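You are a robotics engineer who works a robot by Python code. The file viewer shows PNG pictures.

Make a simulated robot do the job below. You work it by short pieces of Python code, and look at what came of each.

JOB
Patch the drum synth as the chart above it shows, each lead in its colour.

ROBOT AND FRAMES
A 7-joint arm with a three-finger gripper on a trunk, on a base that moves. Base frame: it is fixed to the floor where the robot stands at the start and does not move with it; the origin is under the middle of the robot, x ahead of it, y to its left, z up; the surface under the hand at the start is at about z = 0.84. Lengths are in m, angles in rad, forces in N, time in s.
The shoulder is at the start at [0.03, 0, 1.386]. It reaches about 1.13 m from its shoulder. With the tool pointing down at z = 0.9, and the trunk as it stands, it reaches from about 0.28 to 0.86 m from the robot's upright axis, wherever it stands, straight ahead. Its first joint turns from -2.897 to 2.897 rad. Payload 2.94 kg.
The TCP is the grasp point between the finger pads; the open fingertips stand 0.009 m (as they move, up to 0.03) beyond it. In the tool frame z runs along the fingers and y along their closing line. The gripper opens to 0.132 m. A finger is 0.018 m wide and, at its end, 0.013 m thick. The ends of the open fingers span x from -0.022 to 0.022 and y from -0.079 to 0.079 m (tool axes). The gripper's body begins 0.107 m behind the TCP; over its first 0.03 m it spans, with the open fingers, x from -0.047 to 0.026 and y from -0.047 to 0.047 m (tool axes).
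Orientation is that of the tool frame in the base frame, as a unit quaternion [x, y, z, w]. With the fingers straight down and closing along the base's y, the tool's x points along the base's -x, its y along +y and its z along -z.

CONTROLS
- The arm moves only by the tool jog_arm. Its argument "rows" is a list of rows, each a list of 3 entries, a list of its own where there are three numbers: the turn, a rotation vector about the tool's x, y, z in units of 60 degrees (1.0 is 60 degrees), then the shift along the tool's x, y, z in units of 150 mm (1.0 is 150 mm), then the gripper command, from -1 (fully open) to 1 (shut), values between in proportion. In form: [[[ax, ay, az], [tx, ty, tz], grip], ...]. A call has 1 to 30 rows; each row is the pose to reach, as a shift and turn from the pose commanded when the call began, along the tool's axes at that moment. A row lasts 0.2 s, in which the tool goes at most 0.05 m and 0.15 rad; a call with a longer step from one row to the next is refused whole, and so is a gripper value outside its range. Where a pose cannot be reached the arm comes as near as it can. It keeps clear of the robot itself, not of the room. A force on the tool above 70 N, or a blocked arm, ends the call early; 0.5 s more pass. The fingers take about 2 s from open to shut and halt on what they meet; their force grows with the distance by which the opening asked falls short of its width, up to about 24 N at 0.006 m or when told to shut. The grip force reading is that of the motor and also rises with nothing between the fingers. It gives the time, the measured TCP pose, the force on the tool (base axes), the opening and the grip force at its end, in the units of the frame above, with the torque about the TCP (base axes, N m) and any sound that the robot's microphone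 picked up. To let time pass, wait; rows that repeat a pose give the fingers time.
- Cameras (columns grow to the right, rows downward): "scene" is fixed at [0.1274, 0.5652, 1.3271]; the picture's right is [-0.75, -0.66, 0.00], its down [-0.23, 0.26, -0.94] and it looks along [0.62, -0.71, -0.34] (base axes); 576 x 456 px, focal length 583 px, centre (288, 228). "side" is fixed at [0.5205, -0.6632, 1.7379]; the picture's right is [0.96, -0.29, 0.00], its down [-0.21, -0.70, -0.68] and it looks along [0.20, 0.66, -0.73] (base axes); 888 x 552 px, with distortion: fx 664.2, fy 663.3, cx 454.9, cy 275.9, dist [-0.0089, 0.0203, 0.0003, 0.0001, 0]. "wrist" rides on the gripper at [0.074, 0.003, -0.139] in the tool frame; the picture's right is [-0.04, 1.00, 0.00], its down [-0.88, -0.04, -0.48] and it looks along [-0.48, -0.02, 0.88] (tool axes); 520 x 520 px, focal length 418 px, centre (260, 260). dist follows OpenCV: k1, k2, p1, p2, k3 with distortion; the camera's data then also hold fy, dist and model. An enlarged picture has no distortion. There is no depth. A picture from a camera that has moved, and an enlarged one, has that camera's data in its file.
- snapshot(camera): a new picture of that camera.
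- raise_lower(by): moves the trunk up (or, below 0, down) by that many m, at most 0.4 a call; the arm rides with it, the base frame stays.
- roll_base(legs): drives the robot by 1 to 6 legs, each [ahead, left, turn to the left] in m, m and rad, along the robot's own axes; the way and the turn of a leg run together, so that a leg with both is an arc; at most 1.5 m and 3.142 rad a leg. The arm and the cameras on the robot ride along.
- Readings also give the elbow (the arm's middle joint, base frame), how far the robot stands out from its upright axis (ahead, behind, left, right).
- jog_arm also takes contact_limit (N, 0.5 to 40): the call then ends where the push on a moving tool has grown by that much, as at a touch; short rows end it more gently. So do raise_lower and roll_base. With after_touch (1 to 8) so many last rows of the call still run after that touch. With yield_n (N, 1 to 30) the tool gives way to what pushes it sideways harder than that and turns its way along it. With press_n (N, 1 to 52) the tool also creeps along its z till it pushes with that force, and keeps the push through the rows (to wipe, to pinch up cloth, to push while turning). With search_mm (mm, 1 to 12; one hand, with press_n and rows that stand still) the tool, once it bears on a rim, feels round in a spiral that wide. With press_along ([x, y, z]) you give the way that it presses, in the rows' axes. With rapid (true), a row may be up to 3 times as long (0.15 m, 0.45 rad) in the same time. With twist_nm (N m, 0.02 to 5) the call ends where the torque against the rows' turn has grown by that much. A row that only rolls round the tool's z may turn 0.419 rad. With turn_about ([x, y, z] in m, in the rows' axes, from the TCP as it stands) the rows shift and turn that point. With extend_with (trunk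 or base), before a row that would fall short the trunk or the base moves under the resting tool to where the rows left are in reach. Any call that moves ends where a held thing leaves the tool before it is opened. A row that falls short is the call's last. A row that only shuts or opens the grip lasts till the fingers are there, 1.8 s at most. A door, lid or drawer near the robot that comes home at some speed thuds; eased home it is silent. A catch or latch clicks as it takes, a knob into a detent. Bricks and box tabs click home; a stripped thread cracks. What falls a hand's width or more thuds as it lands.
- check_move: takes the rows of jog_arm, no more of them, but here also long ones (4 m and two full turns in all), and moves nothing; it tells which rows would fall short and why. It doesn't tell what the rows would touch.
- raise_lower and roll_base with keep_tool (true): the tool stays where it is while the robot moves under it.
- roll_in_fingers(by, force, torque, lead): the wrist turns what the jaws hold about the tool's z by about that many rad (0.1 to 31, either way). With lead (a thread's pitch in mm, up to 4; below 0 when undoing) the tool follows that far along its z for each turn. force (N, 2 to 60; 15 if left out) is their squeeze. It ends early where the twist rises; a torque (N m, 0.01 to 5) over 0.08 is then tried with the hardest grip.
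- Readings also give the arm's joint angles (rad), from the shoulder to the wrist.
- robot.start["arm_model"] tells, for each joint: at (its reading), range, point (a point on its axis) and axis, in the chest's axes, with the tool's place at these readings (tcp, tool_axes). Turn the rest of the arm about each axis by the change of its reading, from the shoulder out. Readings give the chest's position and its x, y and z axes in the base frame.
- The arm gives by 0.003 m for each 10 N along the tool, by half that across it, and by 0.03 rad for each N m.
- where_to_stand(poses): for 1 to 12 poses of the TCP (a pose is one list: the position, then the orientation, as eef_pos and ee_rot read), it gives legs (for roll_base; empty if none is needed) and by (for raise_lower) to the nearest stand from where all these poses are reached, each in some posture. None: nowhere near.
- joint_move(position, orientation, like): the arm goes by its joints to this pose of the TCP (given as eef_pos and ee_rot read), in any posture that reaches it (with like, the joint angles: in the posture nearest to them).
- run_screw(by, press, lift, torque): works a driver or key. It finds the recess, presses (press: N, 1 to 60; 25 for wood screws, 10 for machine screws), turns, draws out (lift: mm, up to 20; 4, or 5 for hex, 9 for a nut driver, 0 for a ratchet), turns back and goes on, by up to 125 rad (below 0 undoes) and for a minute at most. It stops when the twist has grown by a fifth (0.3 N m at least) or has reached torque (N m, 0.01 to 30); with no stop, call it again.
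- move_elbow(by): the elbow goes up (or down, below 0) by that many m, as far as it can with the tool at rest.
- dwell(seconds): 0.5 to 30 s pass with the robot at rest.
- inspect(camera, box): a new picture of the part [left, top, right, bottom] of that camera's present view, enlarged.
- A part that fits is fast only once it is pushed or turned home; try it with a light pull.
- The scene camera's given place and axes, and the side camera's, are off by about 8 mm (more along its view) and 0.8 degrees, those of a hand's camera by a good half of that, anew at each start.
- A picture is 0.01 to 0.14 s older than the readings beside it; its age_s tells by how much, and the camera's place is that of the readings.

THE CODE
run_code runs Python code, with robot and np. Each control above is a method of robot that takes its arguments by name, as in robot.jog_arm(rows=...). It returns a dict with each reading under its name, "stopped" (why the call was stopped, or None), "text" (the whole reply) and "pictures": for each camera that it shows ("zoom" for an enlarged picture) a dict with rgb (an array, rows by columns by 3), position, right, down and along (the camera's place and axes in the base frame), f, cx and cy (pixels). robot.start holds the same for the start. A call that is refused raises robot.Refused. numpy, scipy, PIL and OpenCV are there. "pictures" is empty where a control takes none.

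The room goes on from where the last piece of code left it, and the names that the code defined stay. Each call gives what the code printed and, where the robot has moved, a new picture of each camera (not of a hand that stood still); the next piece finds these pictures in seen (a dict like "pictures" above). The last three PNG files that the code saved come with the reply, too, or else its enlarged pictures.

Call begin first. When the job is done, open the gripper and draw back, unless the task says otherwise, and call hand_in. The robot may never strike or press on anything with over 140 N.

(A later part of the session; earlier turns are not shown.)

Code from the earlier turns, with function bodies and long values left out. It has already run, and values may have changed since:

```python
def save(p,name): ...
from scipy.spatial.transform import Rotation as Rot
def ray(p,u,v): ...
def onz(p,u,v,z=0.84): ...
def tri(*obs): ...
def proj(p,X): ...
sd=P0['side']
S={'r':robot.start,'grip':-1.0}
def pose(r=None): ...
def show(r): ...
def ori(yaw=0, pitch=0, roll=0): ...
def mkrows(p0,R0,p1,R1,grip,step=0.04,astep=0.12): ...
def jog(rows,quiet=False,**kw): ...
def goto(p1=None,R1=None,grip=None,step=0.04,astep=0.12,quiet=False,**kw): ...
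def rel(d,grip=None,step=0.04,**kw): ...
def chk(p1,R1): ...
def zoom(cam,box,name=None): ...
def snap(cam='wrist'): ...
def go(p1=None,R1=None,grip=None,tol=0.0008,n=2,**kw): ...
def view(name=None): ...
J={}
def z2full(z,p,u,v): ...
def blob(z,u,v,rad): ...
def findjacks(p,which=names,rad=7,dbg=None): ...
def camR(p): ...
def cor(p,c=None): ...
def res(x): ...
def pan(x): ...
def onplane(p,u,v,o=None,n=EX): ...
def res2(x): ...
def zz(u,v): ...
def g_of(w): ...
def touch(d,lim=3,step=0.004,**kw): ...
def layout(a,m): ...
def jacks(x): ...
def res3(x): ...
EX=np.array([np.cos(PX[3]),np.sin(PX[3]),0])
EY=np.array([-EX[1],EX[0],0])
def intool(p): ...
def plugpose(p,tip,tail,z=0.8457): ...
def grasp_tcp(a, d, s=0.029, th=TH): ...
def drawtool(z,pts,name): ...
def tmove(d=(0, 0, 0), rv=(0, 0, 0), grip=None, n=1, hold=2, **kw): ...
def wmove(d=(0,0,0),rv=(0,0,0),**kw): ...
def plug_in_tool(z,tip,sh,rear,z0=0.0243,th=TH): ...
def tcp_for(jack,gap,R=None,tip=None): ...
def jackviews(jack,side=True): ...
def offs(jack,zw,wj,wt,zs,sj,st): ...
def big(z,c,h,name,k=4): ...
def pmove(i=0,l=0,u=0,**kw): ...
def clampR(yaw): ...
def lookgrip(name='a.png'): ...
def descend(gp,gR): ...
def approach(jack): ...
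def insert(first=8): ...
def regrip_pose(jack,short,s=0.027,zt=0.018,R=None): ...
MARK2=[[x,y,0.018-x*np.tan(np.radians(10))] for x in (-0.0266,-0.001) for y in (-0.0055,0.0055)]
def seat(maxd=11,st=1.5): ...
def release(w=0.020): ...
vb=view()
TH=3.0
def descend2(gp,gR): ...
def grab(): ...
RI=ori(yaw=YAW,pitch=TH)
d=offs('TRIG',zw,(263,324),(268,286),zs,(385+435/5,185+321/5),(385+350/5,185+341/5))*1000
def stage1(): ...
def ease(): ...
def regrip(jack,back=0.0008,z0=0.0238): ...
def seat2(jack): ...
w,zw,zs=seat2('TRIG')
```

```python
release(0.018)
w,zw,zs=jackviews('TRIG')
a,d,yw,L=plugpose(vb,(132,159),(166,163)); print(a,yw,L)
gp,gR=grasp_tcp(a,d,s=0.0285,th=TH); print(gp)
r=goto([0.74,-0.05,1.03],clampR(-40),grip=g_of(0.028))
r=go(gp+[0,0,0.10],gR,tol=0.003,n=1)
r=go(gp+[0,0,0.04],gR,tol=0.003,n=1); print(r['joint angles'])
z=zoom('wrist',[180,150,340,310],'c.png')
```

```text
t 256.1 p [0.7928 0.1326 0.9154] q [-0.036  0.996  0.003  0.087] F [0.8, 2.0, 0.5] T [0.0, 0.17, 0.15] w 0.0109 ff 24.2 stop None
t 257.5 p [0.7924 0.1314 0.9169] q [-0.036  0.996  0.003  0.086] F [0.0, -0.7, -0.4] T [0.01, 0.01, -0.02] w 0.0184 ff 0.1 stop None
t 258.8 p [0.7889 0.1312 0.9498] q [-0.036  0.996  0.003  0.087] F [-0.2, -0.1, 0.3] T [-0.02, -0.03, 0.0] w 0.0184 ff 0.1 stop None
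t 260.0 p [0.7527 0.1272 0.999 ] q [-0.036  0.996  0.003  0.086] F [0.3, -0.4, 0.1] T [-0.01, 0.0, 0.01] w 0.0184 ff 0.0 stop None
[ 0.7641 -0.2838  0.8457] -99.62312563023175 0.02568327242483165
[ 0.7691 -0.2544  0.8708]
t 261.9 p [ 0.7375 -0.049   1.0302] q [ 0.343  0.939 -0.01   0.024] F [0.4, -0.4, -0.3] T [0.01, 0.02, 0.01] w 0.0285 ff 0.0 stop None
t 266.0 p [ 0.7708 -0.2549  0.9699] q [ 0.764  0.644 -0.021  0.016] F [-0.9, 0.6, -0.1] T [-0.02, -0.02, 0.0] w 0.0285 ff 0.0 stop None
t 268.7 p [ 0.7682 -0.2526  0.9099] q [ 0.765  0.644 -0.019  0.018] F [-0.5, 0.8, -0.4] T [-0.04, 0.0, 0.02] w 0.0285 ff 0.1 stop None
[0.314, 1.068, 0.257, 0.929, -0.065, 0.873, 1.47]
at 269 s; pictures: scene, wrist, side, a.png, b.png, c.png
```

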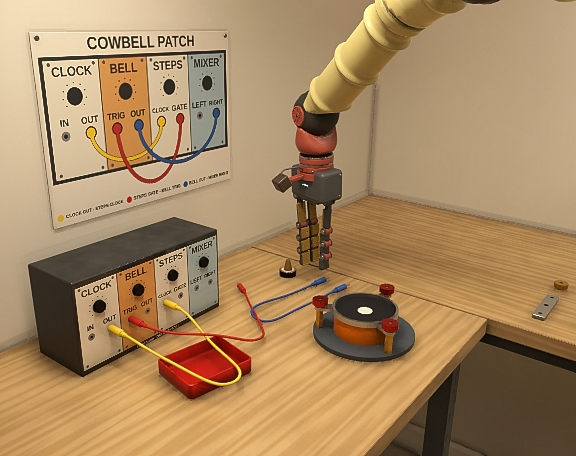

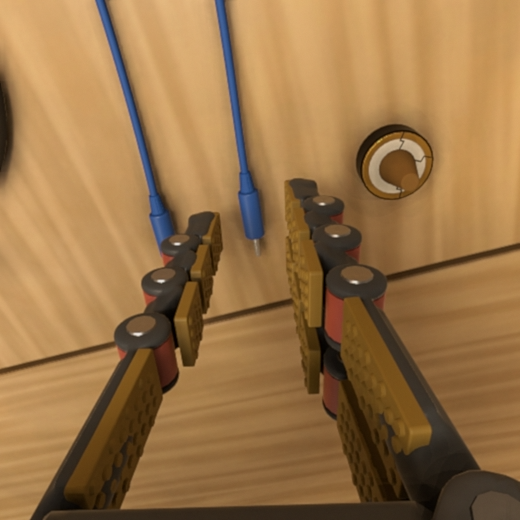

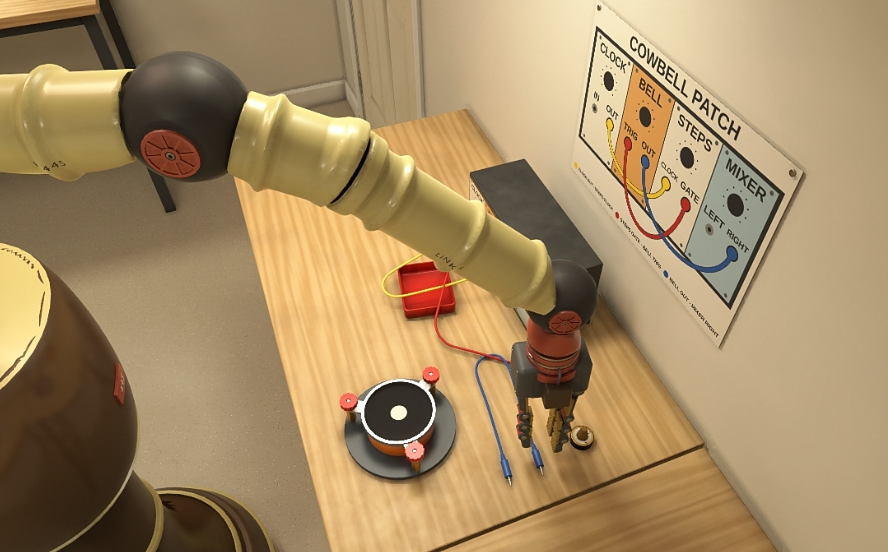

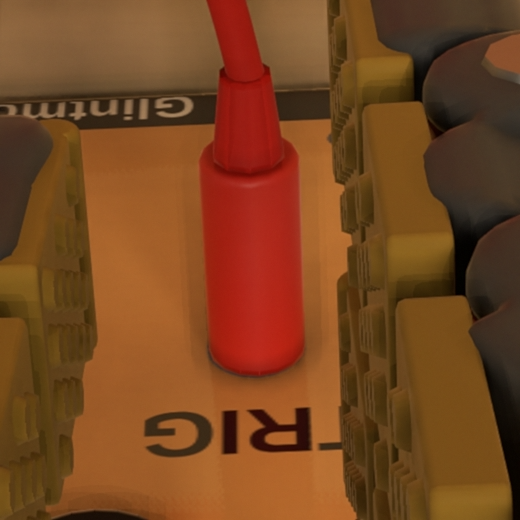

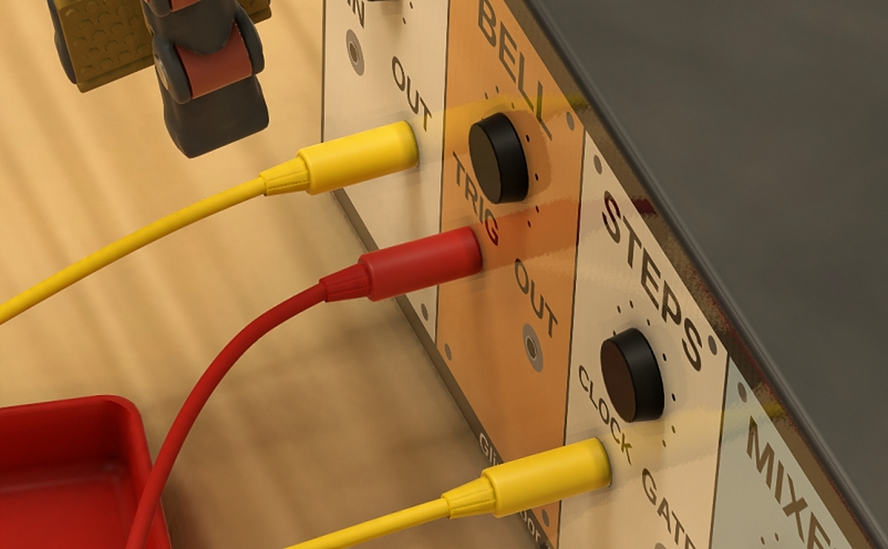

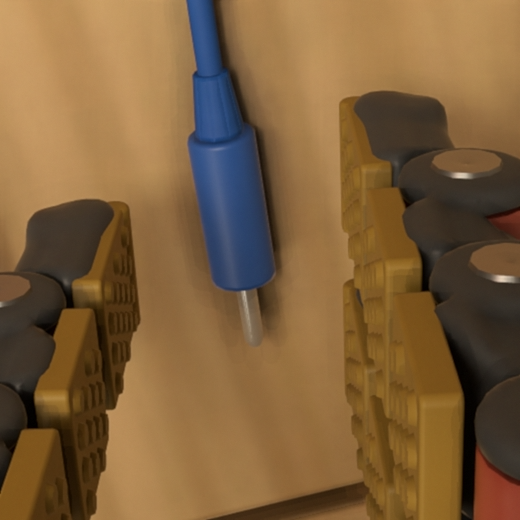

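```python
a,d,yw,L=plugpose(z,(245,277),(221,135)); print(a,yw,L)
gp,gR=grasp_tcp(a,d,s=0.0285,th=TH); print(gp)
z=descend2(gp,gR)
```

```text
[ 0.765  -0.2746  0.8457] -94.36634902409874 0.025694097314461258
[ 0.7673 -0.2449  0.8708]
t 270.4 p [ 0.767  -0.2446  0.8913] q [ 0.734  0.678 -0.022  0.016] F [0.7, 0.9, -0.8] T [0.03, -0.04, 0.01] w 0.0285 ff 0.2 stop None
t 272.1 p [ 0.7662 -0.2453  0.8733] q [ 0.734  0.679 -0.022  0.016] F [-0.7, -1.2, -0.2] T [0.02, 0.01, 0.03] w 0.0285 ff 0.0 stop None
at 272 s; pictures: scene, wrist, side, a.png
```

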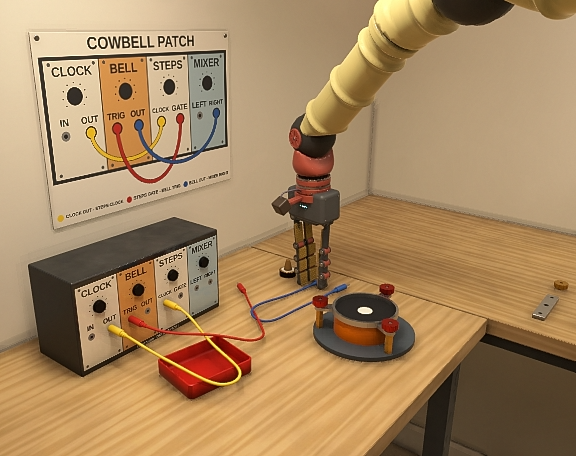

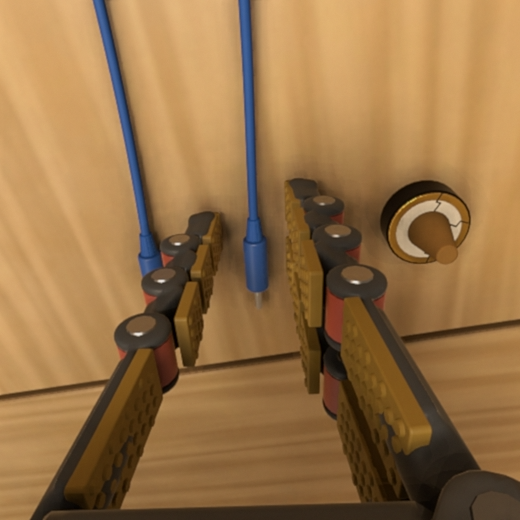

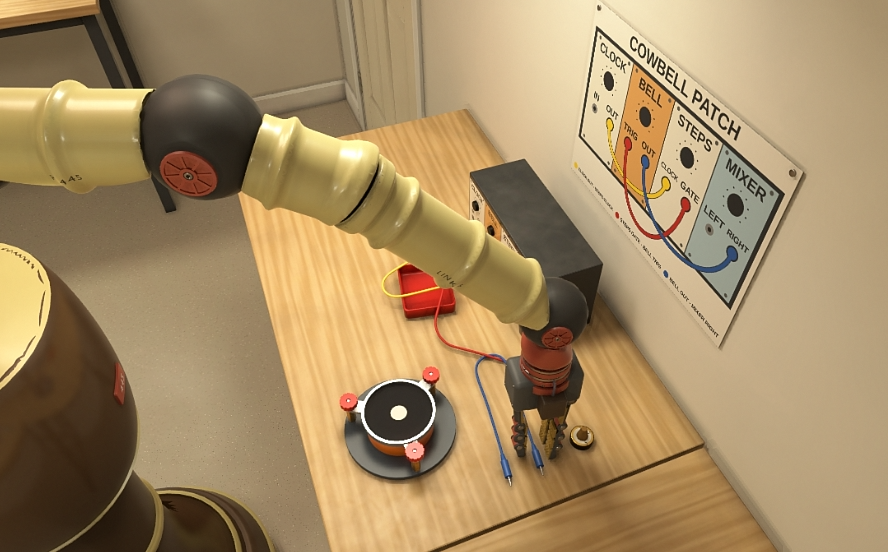

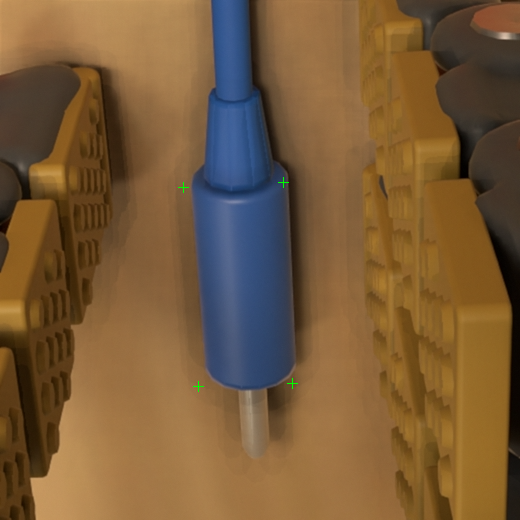

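```python
r=tmove([-0.0016,0.0006,0.001],hold=2)
z=grab()
```

```text
t 272.8 p [ 0.7659 -0.2478  0.8721] q [ 0.734  0.678 -0.022  0.016] F [0.0, -0.3, -0.6] T [0.03, -0.01, 0.02] w 0.0285 ff 0.1 stop None
t 278.5 p [ 0.7652 -0.2467  0.8698] q [ 0.735  0.678 -0.02   0.02 ] F [-1.1, -0.3, 2.9] T [0.03, -0.05, 0.0] w 0.0174 ff 0.1 stop None
steps 4 [-0.55, -0.96, 2.82]
t 280.8 p [ 0.7653 -0.248   0.8685] q [ 0.735  0.678 -0.02   0.019] F [-0.4, -0.5, 0.0] T [-0.01, 0.01, -0.01] w 0.0107 ff 23.9 stop None
t 282.2 p [ 0.7668 -0.2479  0.8995] q [ 0.735  0.678 -0.02   0.019] F [-0.5, -0.4, -0.5] T [-0.01, 0.01, 0.02] w 0.0107 ff 23.8 stop None
at 282 s; pictures: scene, wrist, side, a.png, b.png
```

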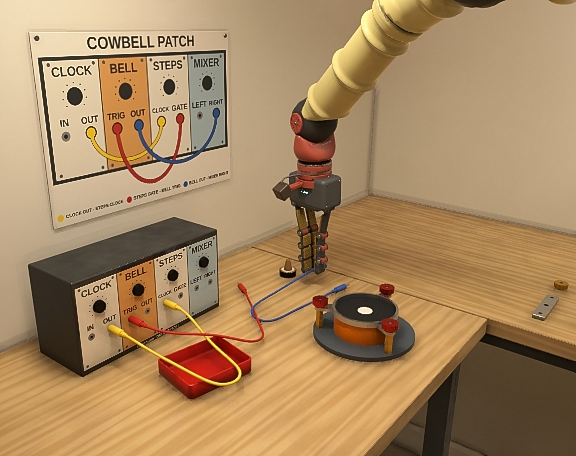

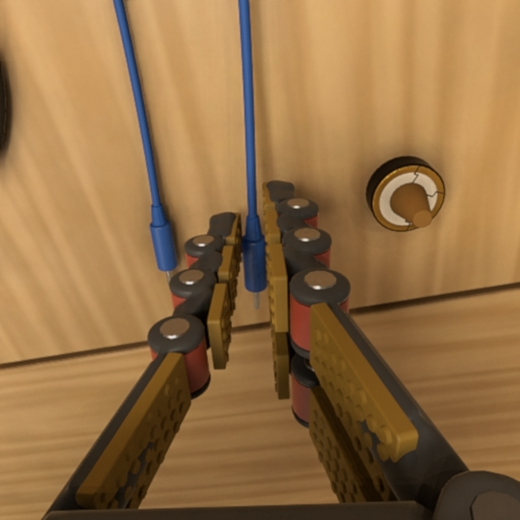

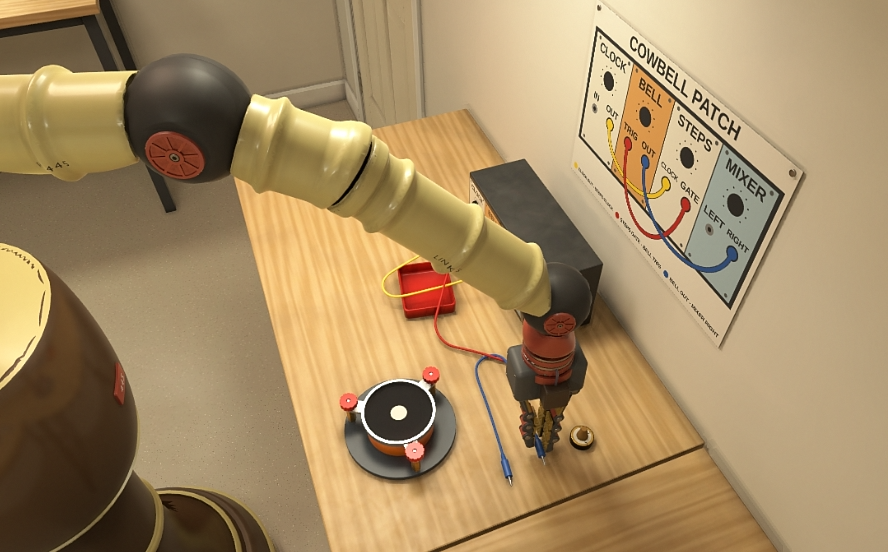

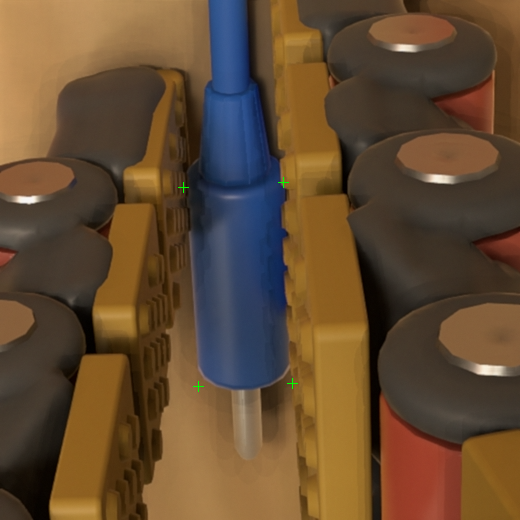

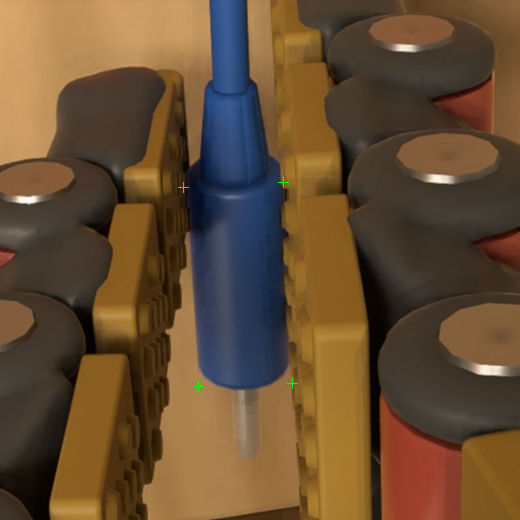

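```python
T_,S_,R_=plug_in_tool(z,(248,456),(243,369),(235,175),z0=0.0238,th=TH); print(T_,S_,R_); TIP=T_.copy()
r=goto([0.785,-0.22,0.97],clampR(-75),step=0.015,astep=0.06)
r=goto([0.80,-0.14,1.01],clampR(-30),step=0.015,astep=0.06)
zc=zoom('scene',[170,200,370,358],'a.png')
r=goto([0.775,-0.05,1.02],clampR(10),step=0.015,astep=0.06)
zc=zoom('scene',[170,200,370,358],'b.png')
r=goto([0.765,0.03,1.0],clampR(20),step=0.015,astep=0.06)
zs=zoom('side',[380,240,640,500],'c.png')
```

```text
[-0.0401 -0.0003  0.0259] [-0.0272 -0.0002  0.0252] [-0.0015  0.0003  0.0239]
t 285.9 p [ 0.7841 -0.2205  0.9696] q [ 0.608  0.793 -0.016  0.018] F [0.5, -0.2, -0.3] T [0.03, 0.04, 0.01] w 0.0107 ff 23.8 stop None
t 289.5 p [ 0.8011 -0.138   1.0113] q [ 0.262  0.965 -0.008  0.025] F [0.6, -0.4, -0.8] T [-0.01, -0.02, 0.0] w 0.0107 ff 23.8 stop None
t 292.4 p [ 0.7736 -0.0502  1.0192] q [-0.089  0.996  0.     0.028] F [0.5, 0.2, 0.1] T [0.0, 0.01, 0.01] w 0.0107 ff 23.9 stop None
t 294.3 p [0.7646 0.0297 0.9997] q [-0.175  0.984  0.007  0.025] F [-0.7, -0.3, 0.0] T [0.01, 0.0, 0.02] w 0.0107 ff 24.1 stop None
at 294 s; pictures: scene, wrist, side, a.png, b.png, c.png
```

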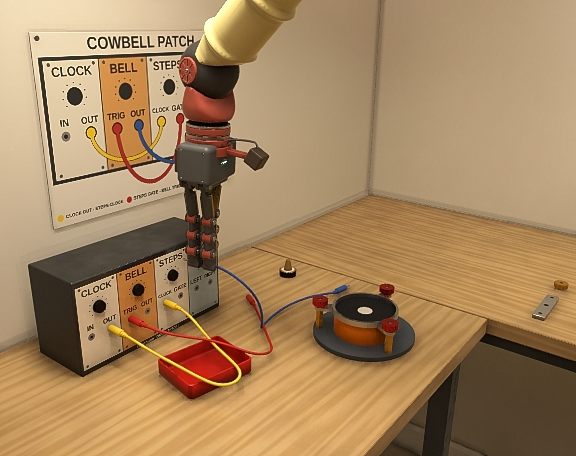

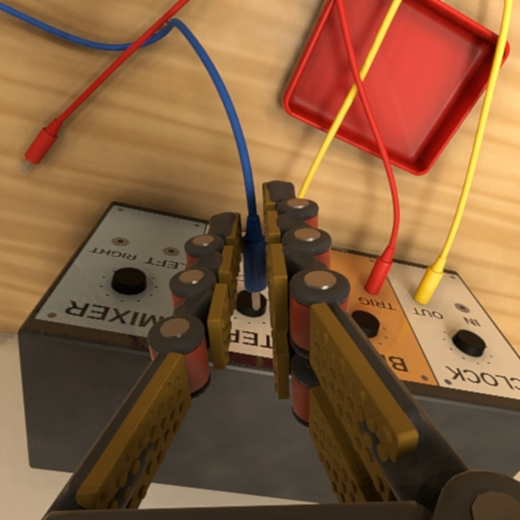

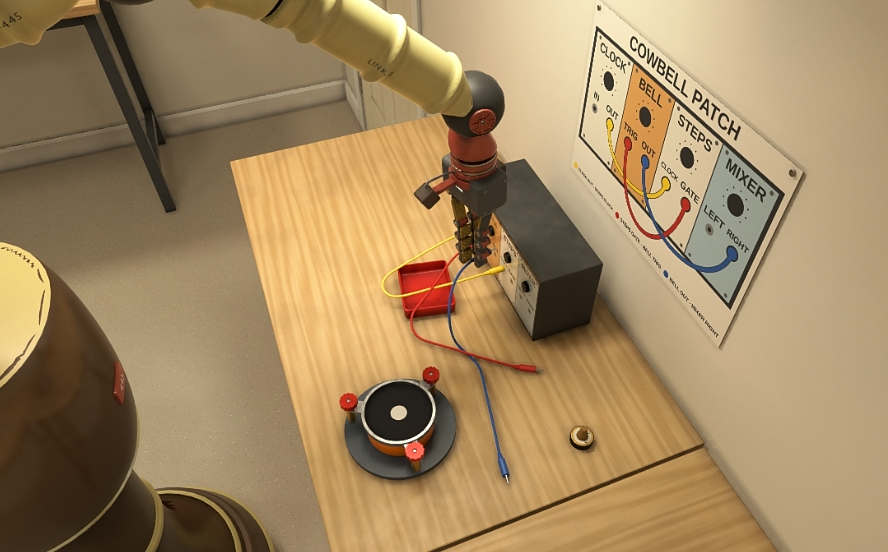

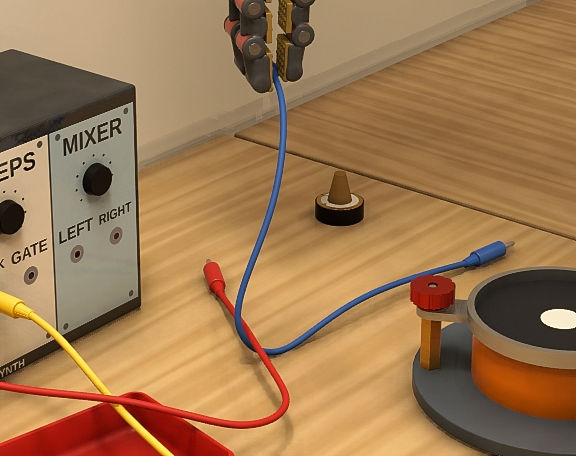

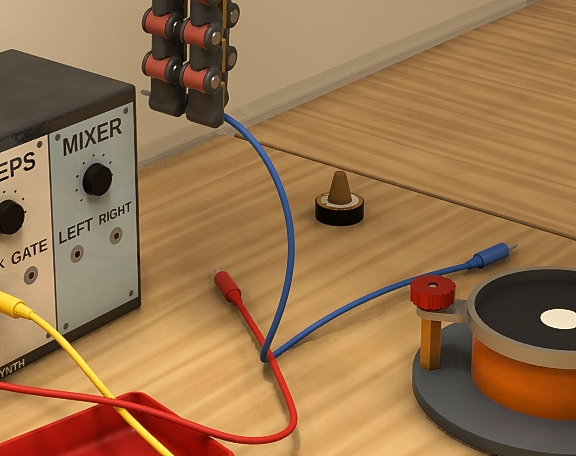

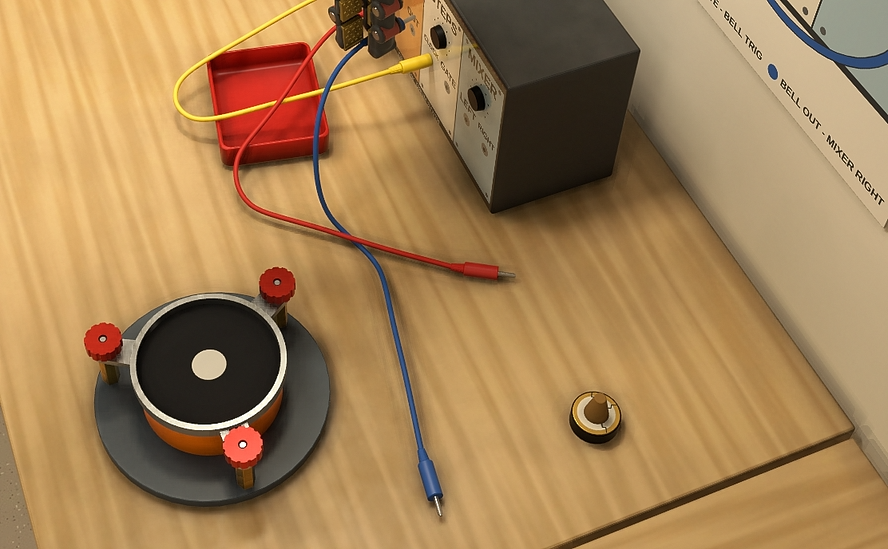

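```python
def approach2(jack,gap=0.009):
    t=tcp_for(jack,gap)
    r=goto(t+[-0.004,0,0.05],RI,step=0.015,astep=0.06)
    r=go(t+[-0.002,0,0.025],RI,tol=0.0015,n=1)
    p,R=pose()
    r=wmove(t-p,n=6,hold=3,contact_limit=3)
    return jackviews(jack)
w,zw,zs=approach2('BOUT')
```

```text
t 297.5 p [0.7701 0.0987 0.9705] q [-0.035  0.999 -0.001  0.026] F [-0.3, -0.8, -0.4] T [0.02, 0.03, -0.04] w 0.0107 ff 24.4 stop None
t 299.3 p [0.7721 0.0977 0.9469] q [-0.035  0.999  0.     0.027] F [0.3, 0.8, -0.5] T [0.01, -0.02, -0.01] w 0.0107 ff 23.6 stop None
t 301.3 p [0.7732 0.0974 0.9247] q [-0.034  0.999  0.001  0.026] F [-0.3, -1.1, 0.8] T [-0.01, 0.0, 0.04] w 0.0107 ff 23.5 stop None
at 302 s; pictures: scene, wrist, side, a.png, b.png
```

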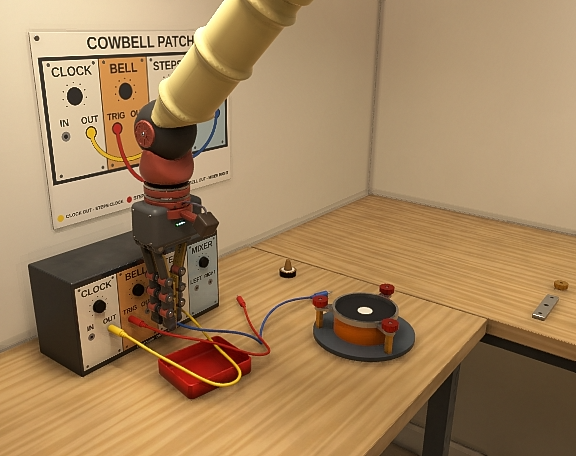

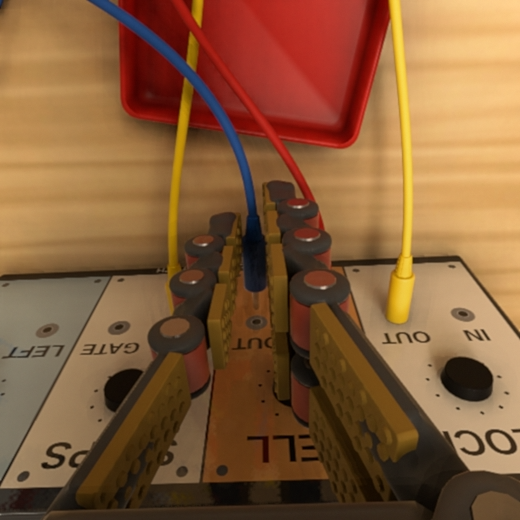

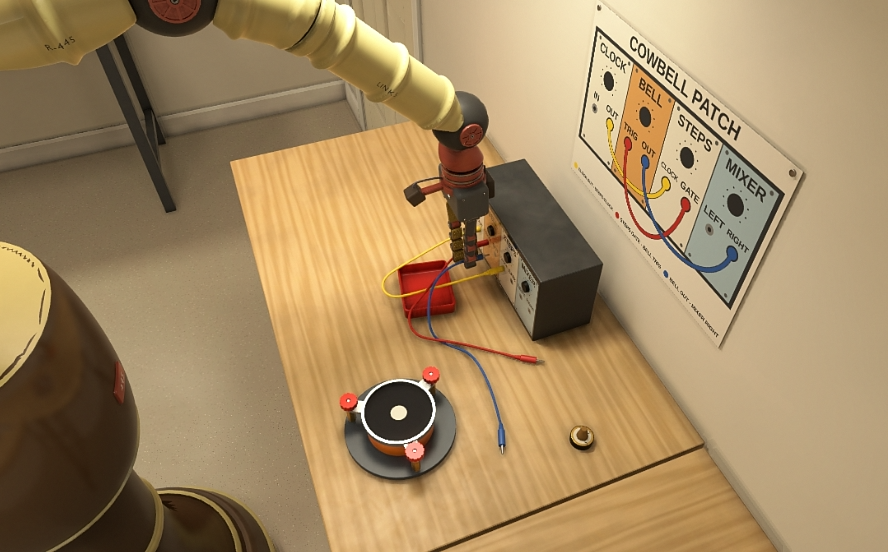

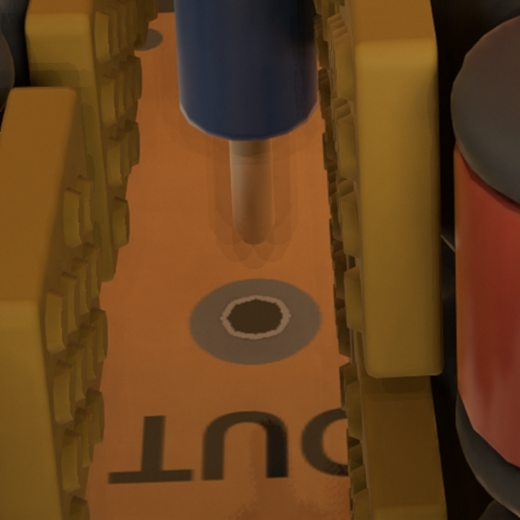

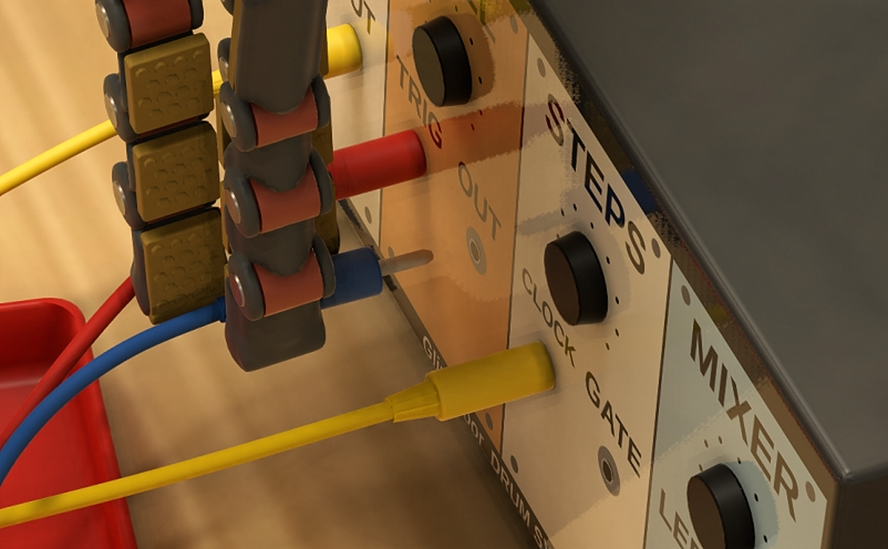

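```python
d=offs('BOUT',zw,(256,317),(253,226),zs,(476,249),(426,258))*1000
r=pmove(-d[0]-3.5,-d[1],-d[2]+0.2,n=3,hold=3)
w,zw,zs=jackviews('BOUT'); big(zs,(455,255),70,'b.png',5)
```

```text
tip - jack (in, left, up) mm [-11.5631   0.2026   1.7088] res [-0.7719 -2.1367  1.2516 -1.6538]
t 305.9 p [0.781  0.0989 0.9218] q [-0.035  0.999  0.001  0.028] F [-0.8, -0.3, 0.1] T [0.03, 0.02, 0.03] w 0.0107 ff 24.4 stop None
at 306 s; pictures: scene, wrist, side, a.png, b.png
```

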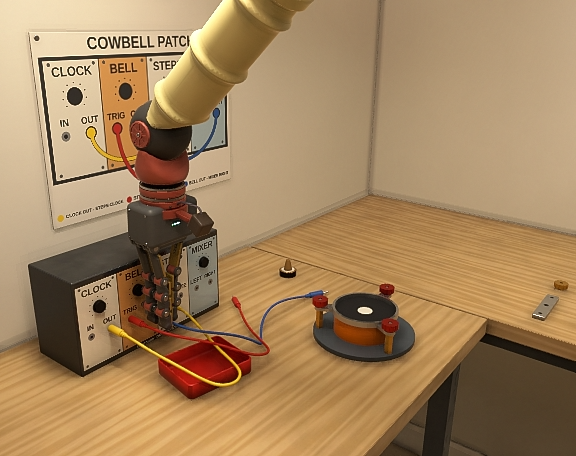

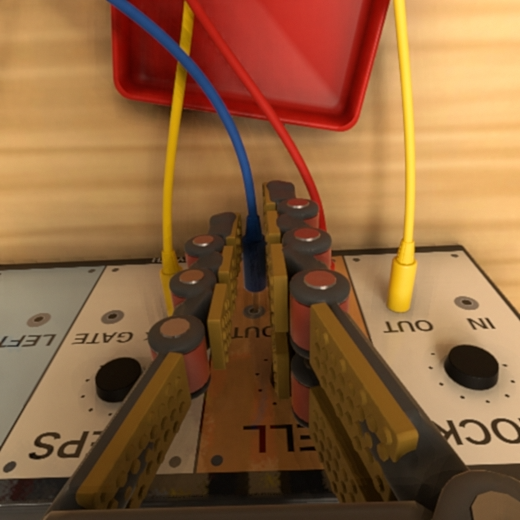

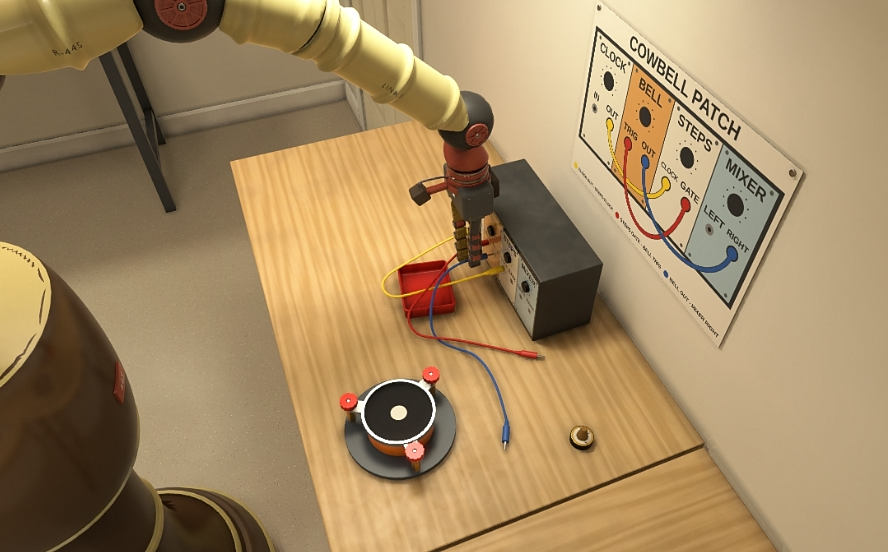

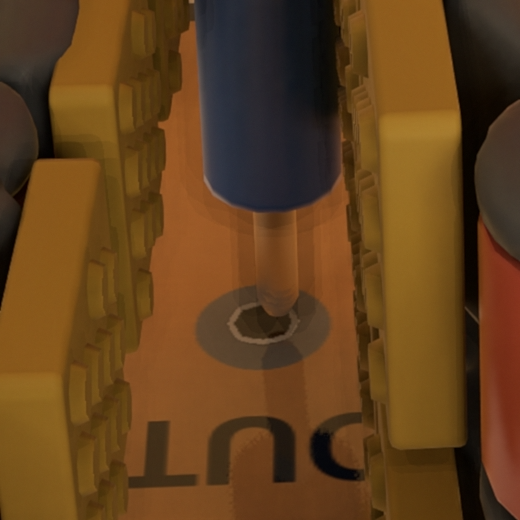

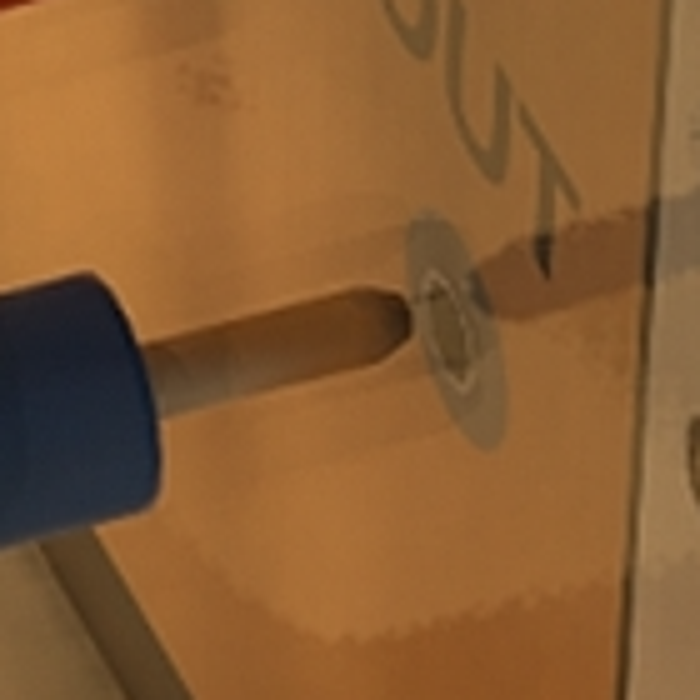

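```python
d=offs('BOUT',zw,(264,322),(278,298),zs,(385+448/5,185+328/5),(385+376/5,185+324/5))*1000
r=pmove(0.3,-d[1],-d[2],n=1,hold=2)
w,zw,zs=jackviews('BOUT'); big(zs,(455,255),70,'b.png',5)
```

```text
tip - jack (in, left, up) mm [-2.8152  1.2304  0.2647] res [-0.248  -0.7034  0.4144 -0.5418]
t 310.0 p [0.781 0.098 0.921] q [-0.035  0.999  0.001  0.028] F [0.1, 0.1, 0.1] T [-0.01, -0.02, 0.01] w 0.0107 ff 23.1 stop None
at 310 s; pictures: scene, wrist, side, a.png, b.png
```

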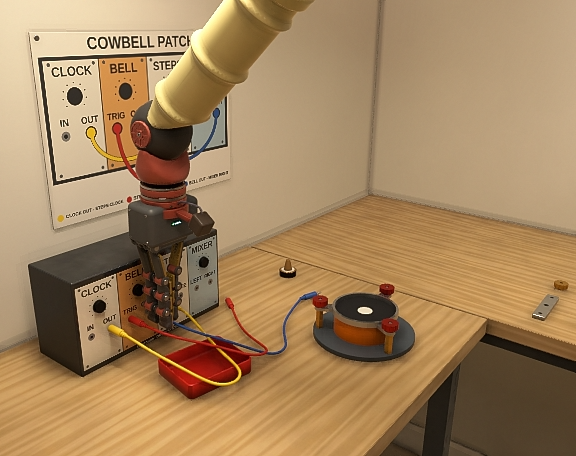

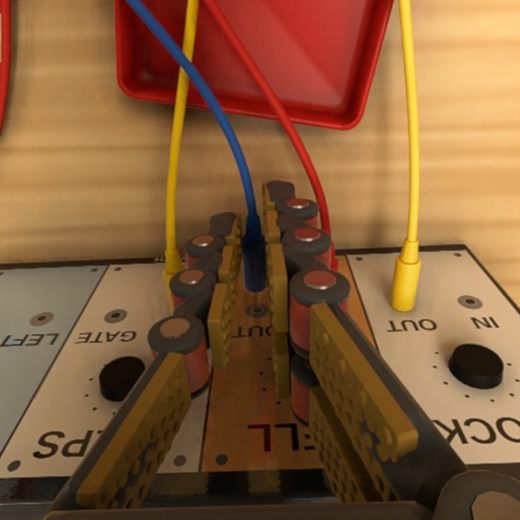

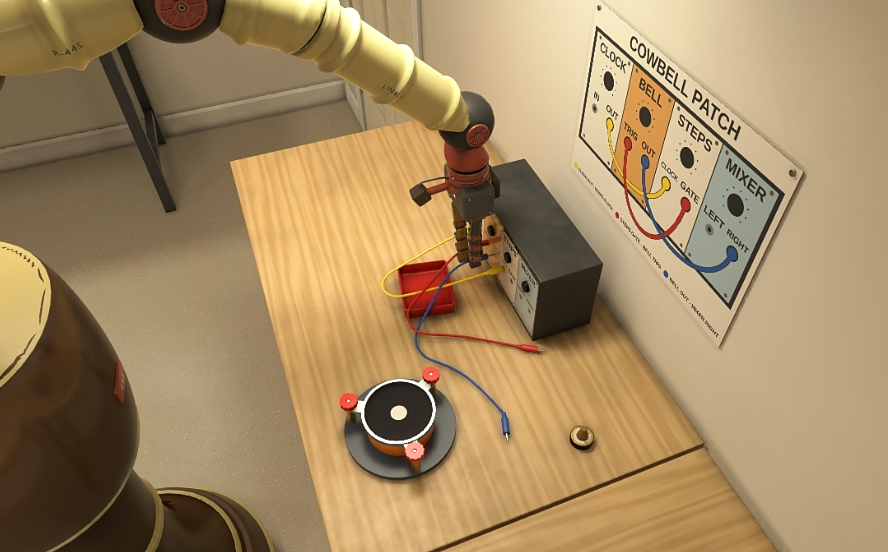

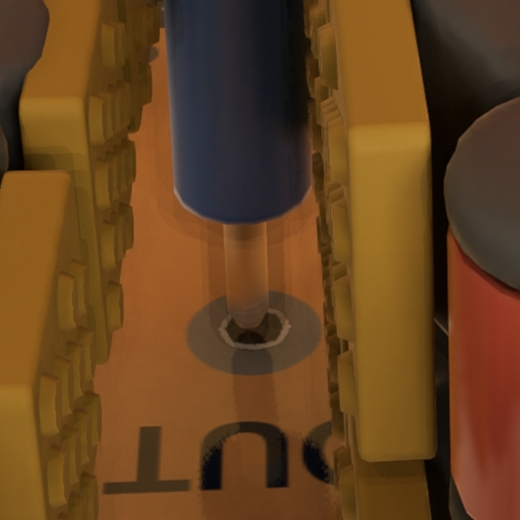

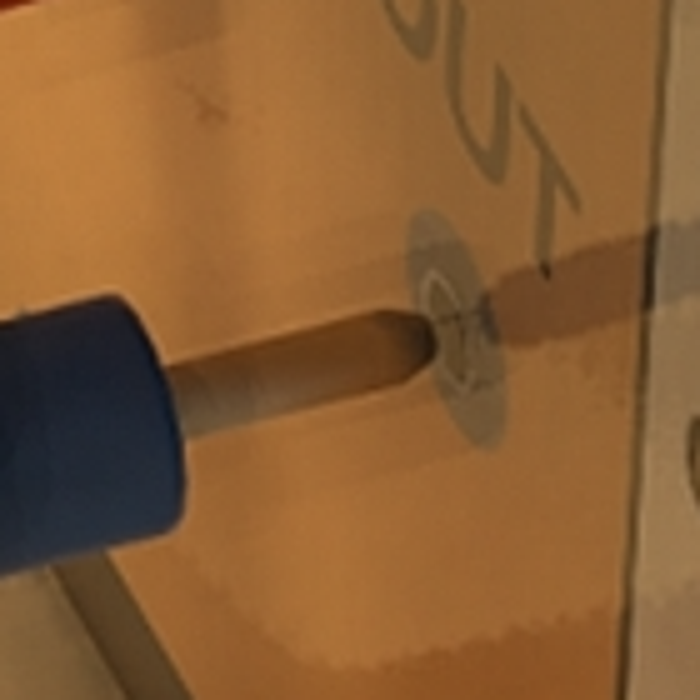

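```python
r=pmove(0.3,0.3,0.1,hold=0)
ok=stage1()
if ok: regrip('BOUT',back=-0.0005)
else: jackviews('BOUT')
```

```text
t 313.7 p [0.7809 0.0981 0.921 ] q [-0.035  0.999  0.001  0.028] F [-0.1, 0.0, -0.5] T [0.03, 0.0, -0.01] w 0.0107 ff 23.5 stop None
t 316.1 p [0.7883 0.0986 0.9225] q [-0.036  0.999  0.001  0.026] F [-3.1, 1.9, 0.9] T [0.01, 0.02, 0.06] w 0.0107 ff 24.7 stop None
t 317.0 p [0.791  0.0997 0.9219] q [-0.036  0.999  0.001  0.026] F [-5.6, 0.4, 1.7] T [0.02, 0.01, 0.02] w 0.0107 ff 24.1 stop None
t 318.1 p [0.7911 0.099  0.923 ] q [-0.036  0.999  0.     0.023] F [-6.9, 0.0, 2.0] T [0.0, 0.05, 0.02] w 0.0107 ff 24.0 stop None
t 319.9 p [0.791  0.0989 0.9228] q [-0.035  0.999  0.001  0.027] F [-0.2, 0.8, -0.8] T [0.05, 0.03, 0.03] w 0.0107 ff 24.2 stop None
t 321.5 p [0.7906 0.0993 0.9228] q [-0.035  0.999  0.     0.027] F [0.5, 1.1, 0.1] T [-0.03, 0.01, 0.01] w 0.0176 ff 0.0 stop None
t 323.1 p [0.7894 0.0991 0.9159] q [-0.035  0.996  0.005  0.088] F [-0.2, -0.3, 0.5] T [0.0, 0.0, 0.01] w 0.0176 ff 0.1 stop None
at 323 s; pictures: scene, wrist, side, a.png, b.png
```

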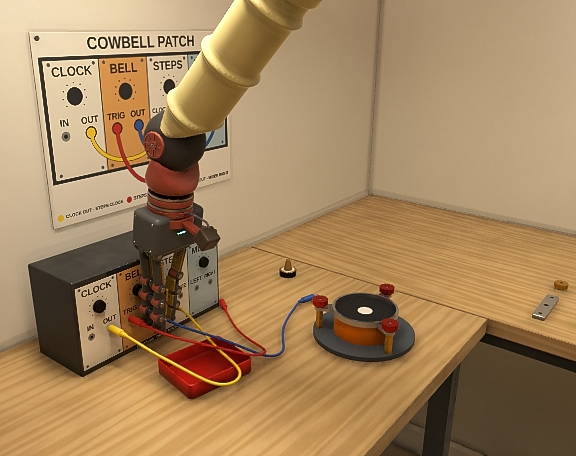

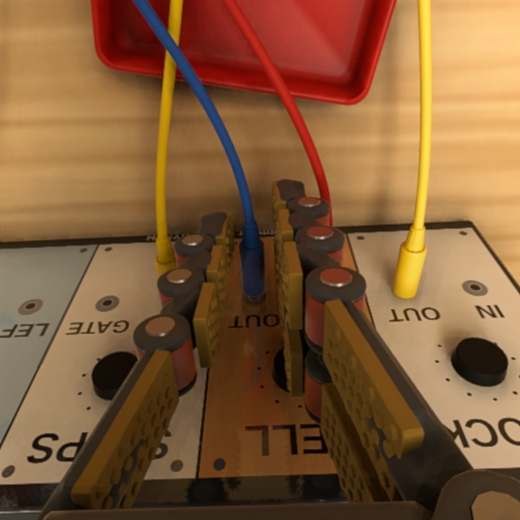

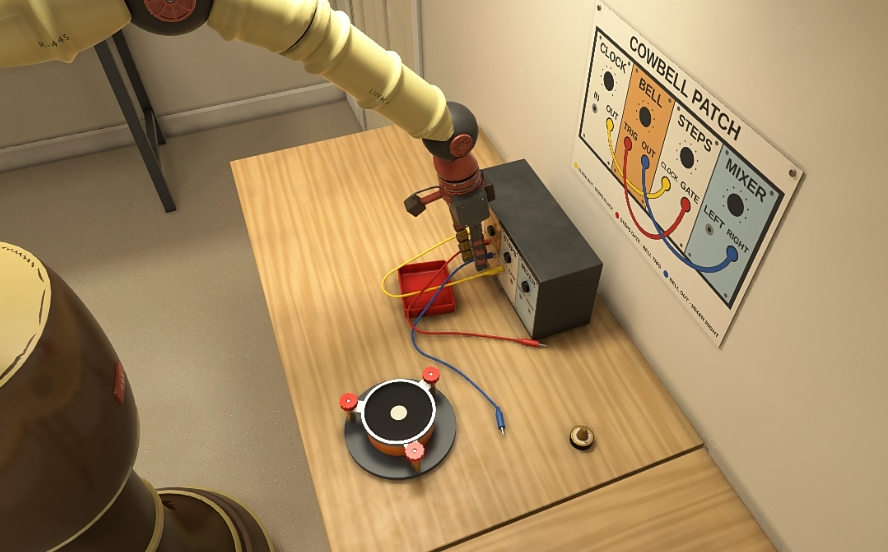

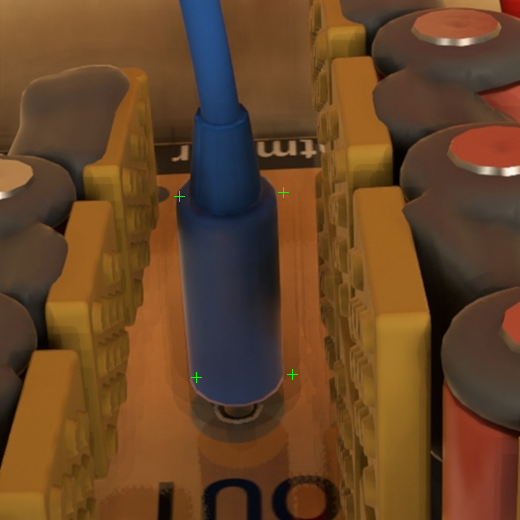

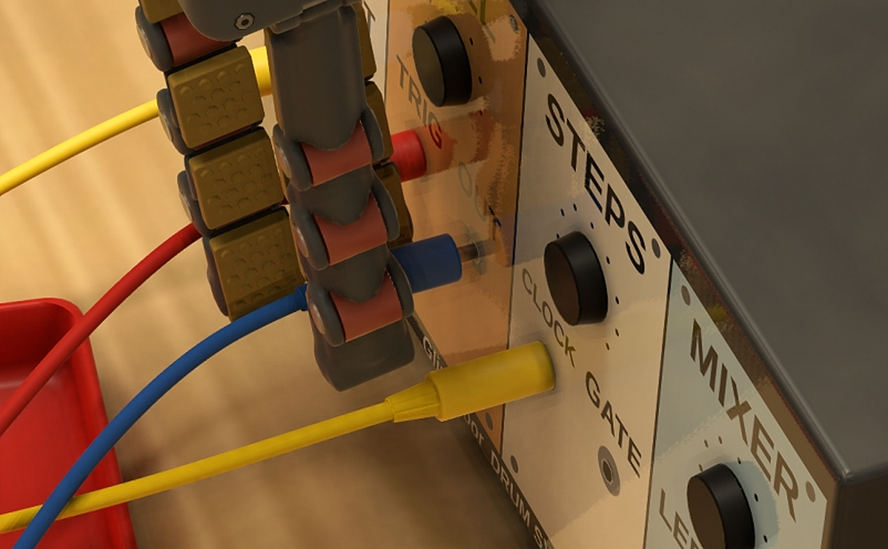

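```python
r=pmove(1.2,-0.5,0.3,hold=1)
w,zw,zs=seat2('BOUT')
```

```text
t 323.6 p [0.7907 0.0986 0.9142] q [-0.035  0.996  0.005  0.088] F [0.1, 0.3, -0.4] T [0.04, 0.04, 0.06] w 0.0176 ff 0.1 stop None
t 325.4 p [0.7912 0.0991 0.9151] q [-0.035  0.995  0.004  0.088] F [0.8, 0.7, -0.5] T [0.03, -0.04, 0.04] w 0.0109 ff 23.6 stop None
t 326.3 p [0.7912 0.0991 0.9152] q [-0.035  0.996  0.004  0.087] F [-1.4, -0.2, -0.2] T [-0.01, -0.02, 0.0] w 0.0109 ff 23.7 stop None
t 327.2 p [0.7912 0.0992 0.9153] q [-0.035  0.996  0.003  0.085] F [-4.9, -0.3, 0.8] T [-0.01, 0.06, -0.02] w 0.0109 ff 24.4 stop None
t 328.1 p [0.7917 0.0992 0.9146] q [-0.035  0.996  0.004  0.085] F [-8.7, -0.2, 2.9] T [-0.01, 0.06, 0.03] w 0.0109 ff 23.8 stop None
t 329.0 p [0.7917 0.0997 0.9153] q [-0.035  0.996  0.003  0.083] F [-10.2, -0.3, 3.4] T [-0.02, 0.05, 0.06] w 0.0109 ff 23.8 stop None
t 329.9 p [0.7925 0.0984 0.9159] q [-0.036  0.996  0.004  0.08 ] F [-11.7, 1.0, 1.9] T [0.06, 0.16, 0.09] w 0.0109 ff 23.9 stop None
t 330.8 p [0.7927 0.0983 0.9157] q [-0.035  0.996  0.004  0.081] F [-14.1, 0.4, 3.9] T [0.03, 0.12, 0.07] w 0.0109 ff 24.1 stop None
t 331.8 p [0.7968 0.0996 0.9147] q [-0.036  0.996  0.004  0.08 ] F [-12.3, 0.6, 1.6] T [0.02, 0.18, 0.07] w 0.0109 ff 24.2 stop None
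   >> heard: snap
t 332.5 p [0.7969 0.0997 0.9148] q [-0.036  0.996  0.004  0.08 ] F [-11.4, -1.5, 1.7] T [0.01, 0.22, 0.02] w 0.0109 ff 24.1 stop None
pushed 10.5 snapped True
t 333.6 p [0.7978 0.0986 0.9147] q [-0.037  0.996  0.004  0.08 ] F [-12.6, 0.2, 1.5] T [0.0, 0.23, 0.11] w 0.0109 ff 23.7 stop None
at 334 s; pictures: scene, wrist, side, a.png, b.png
```

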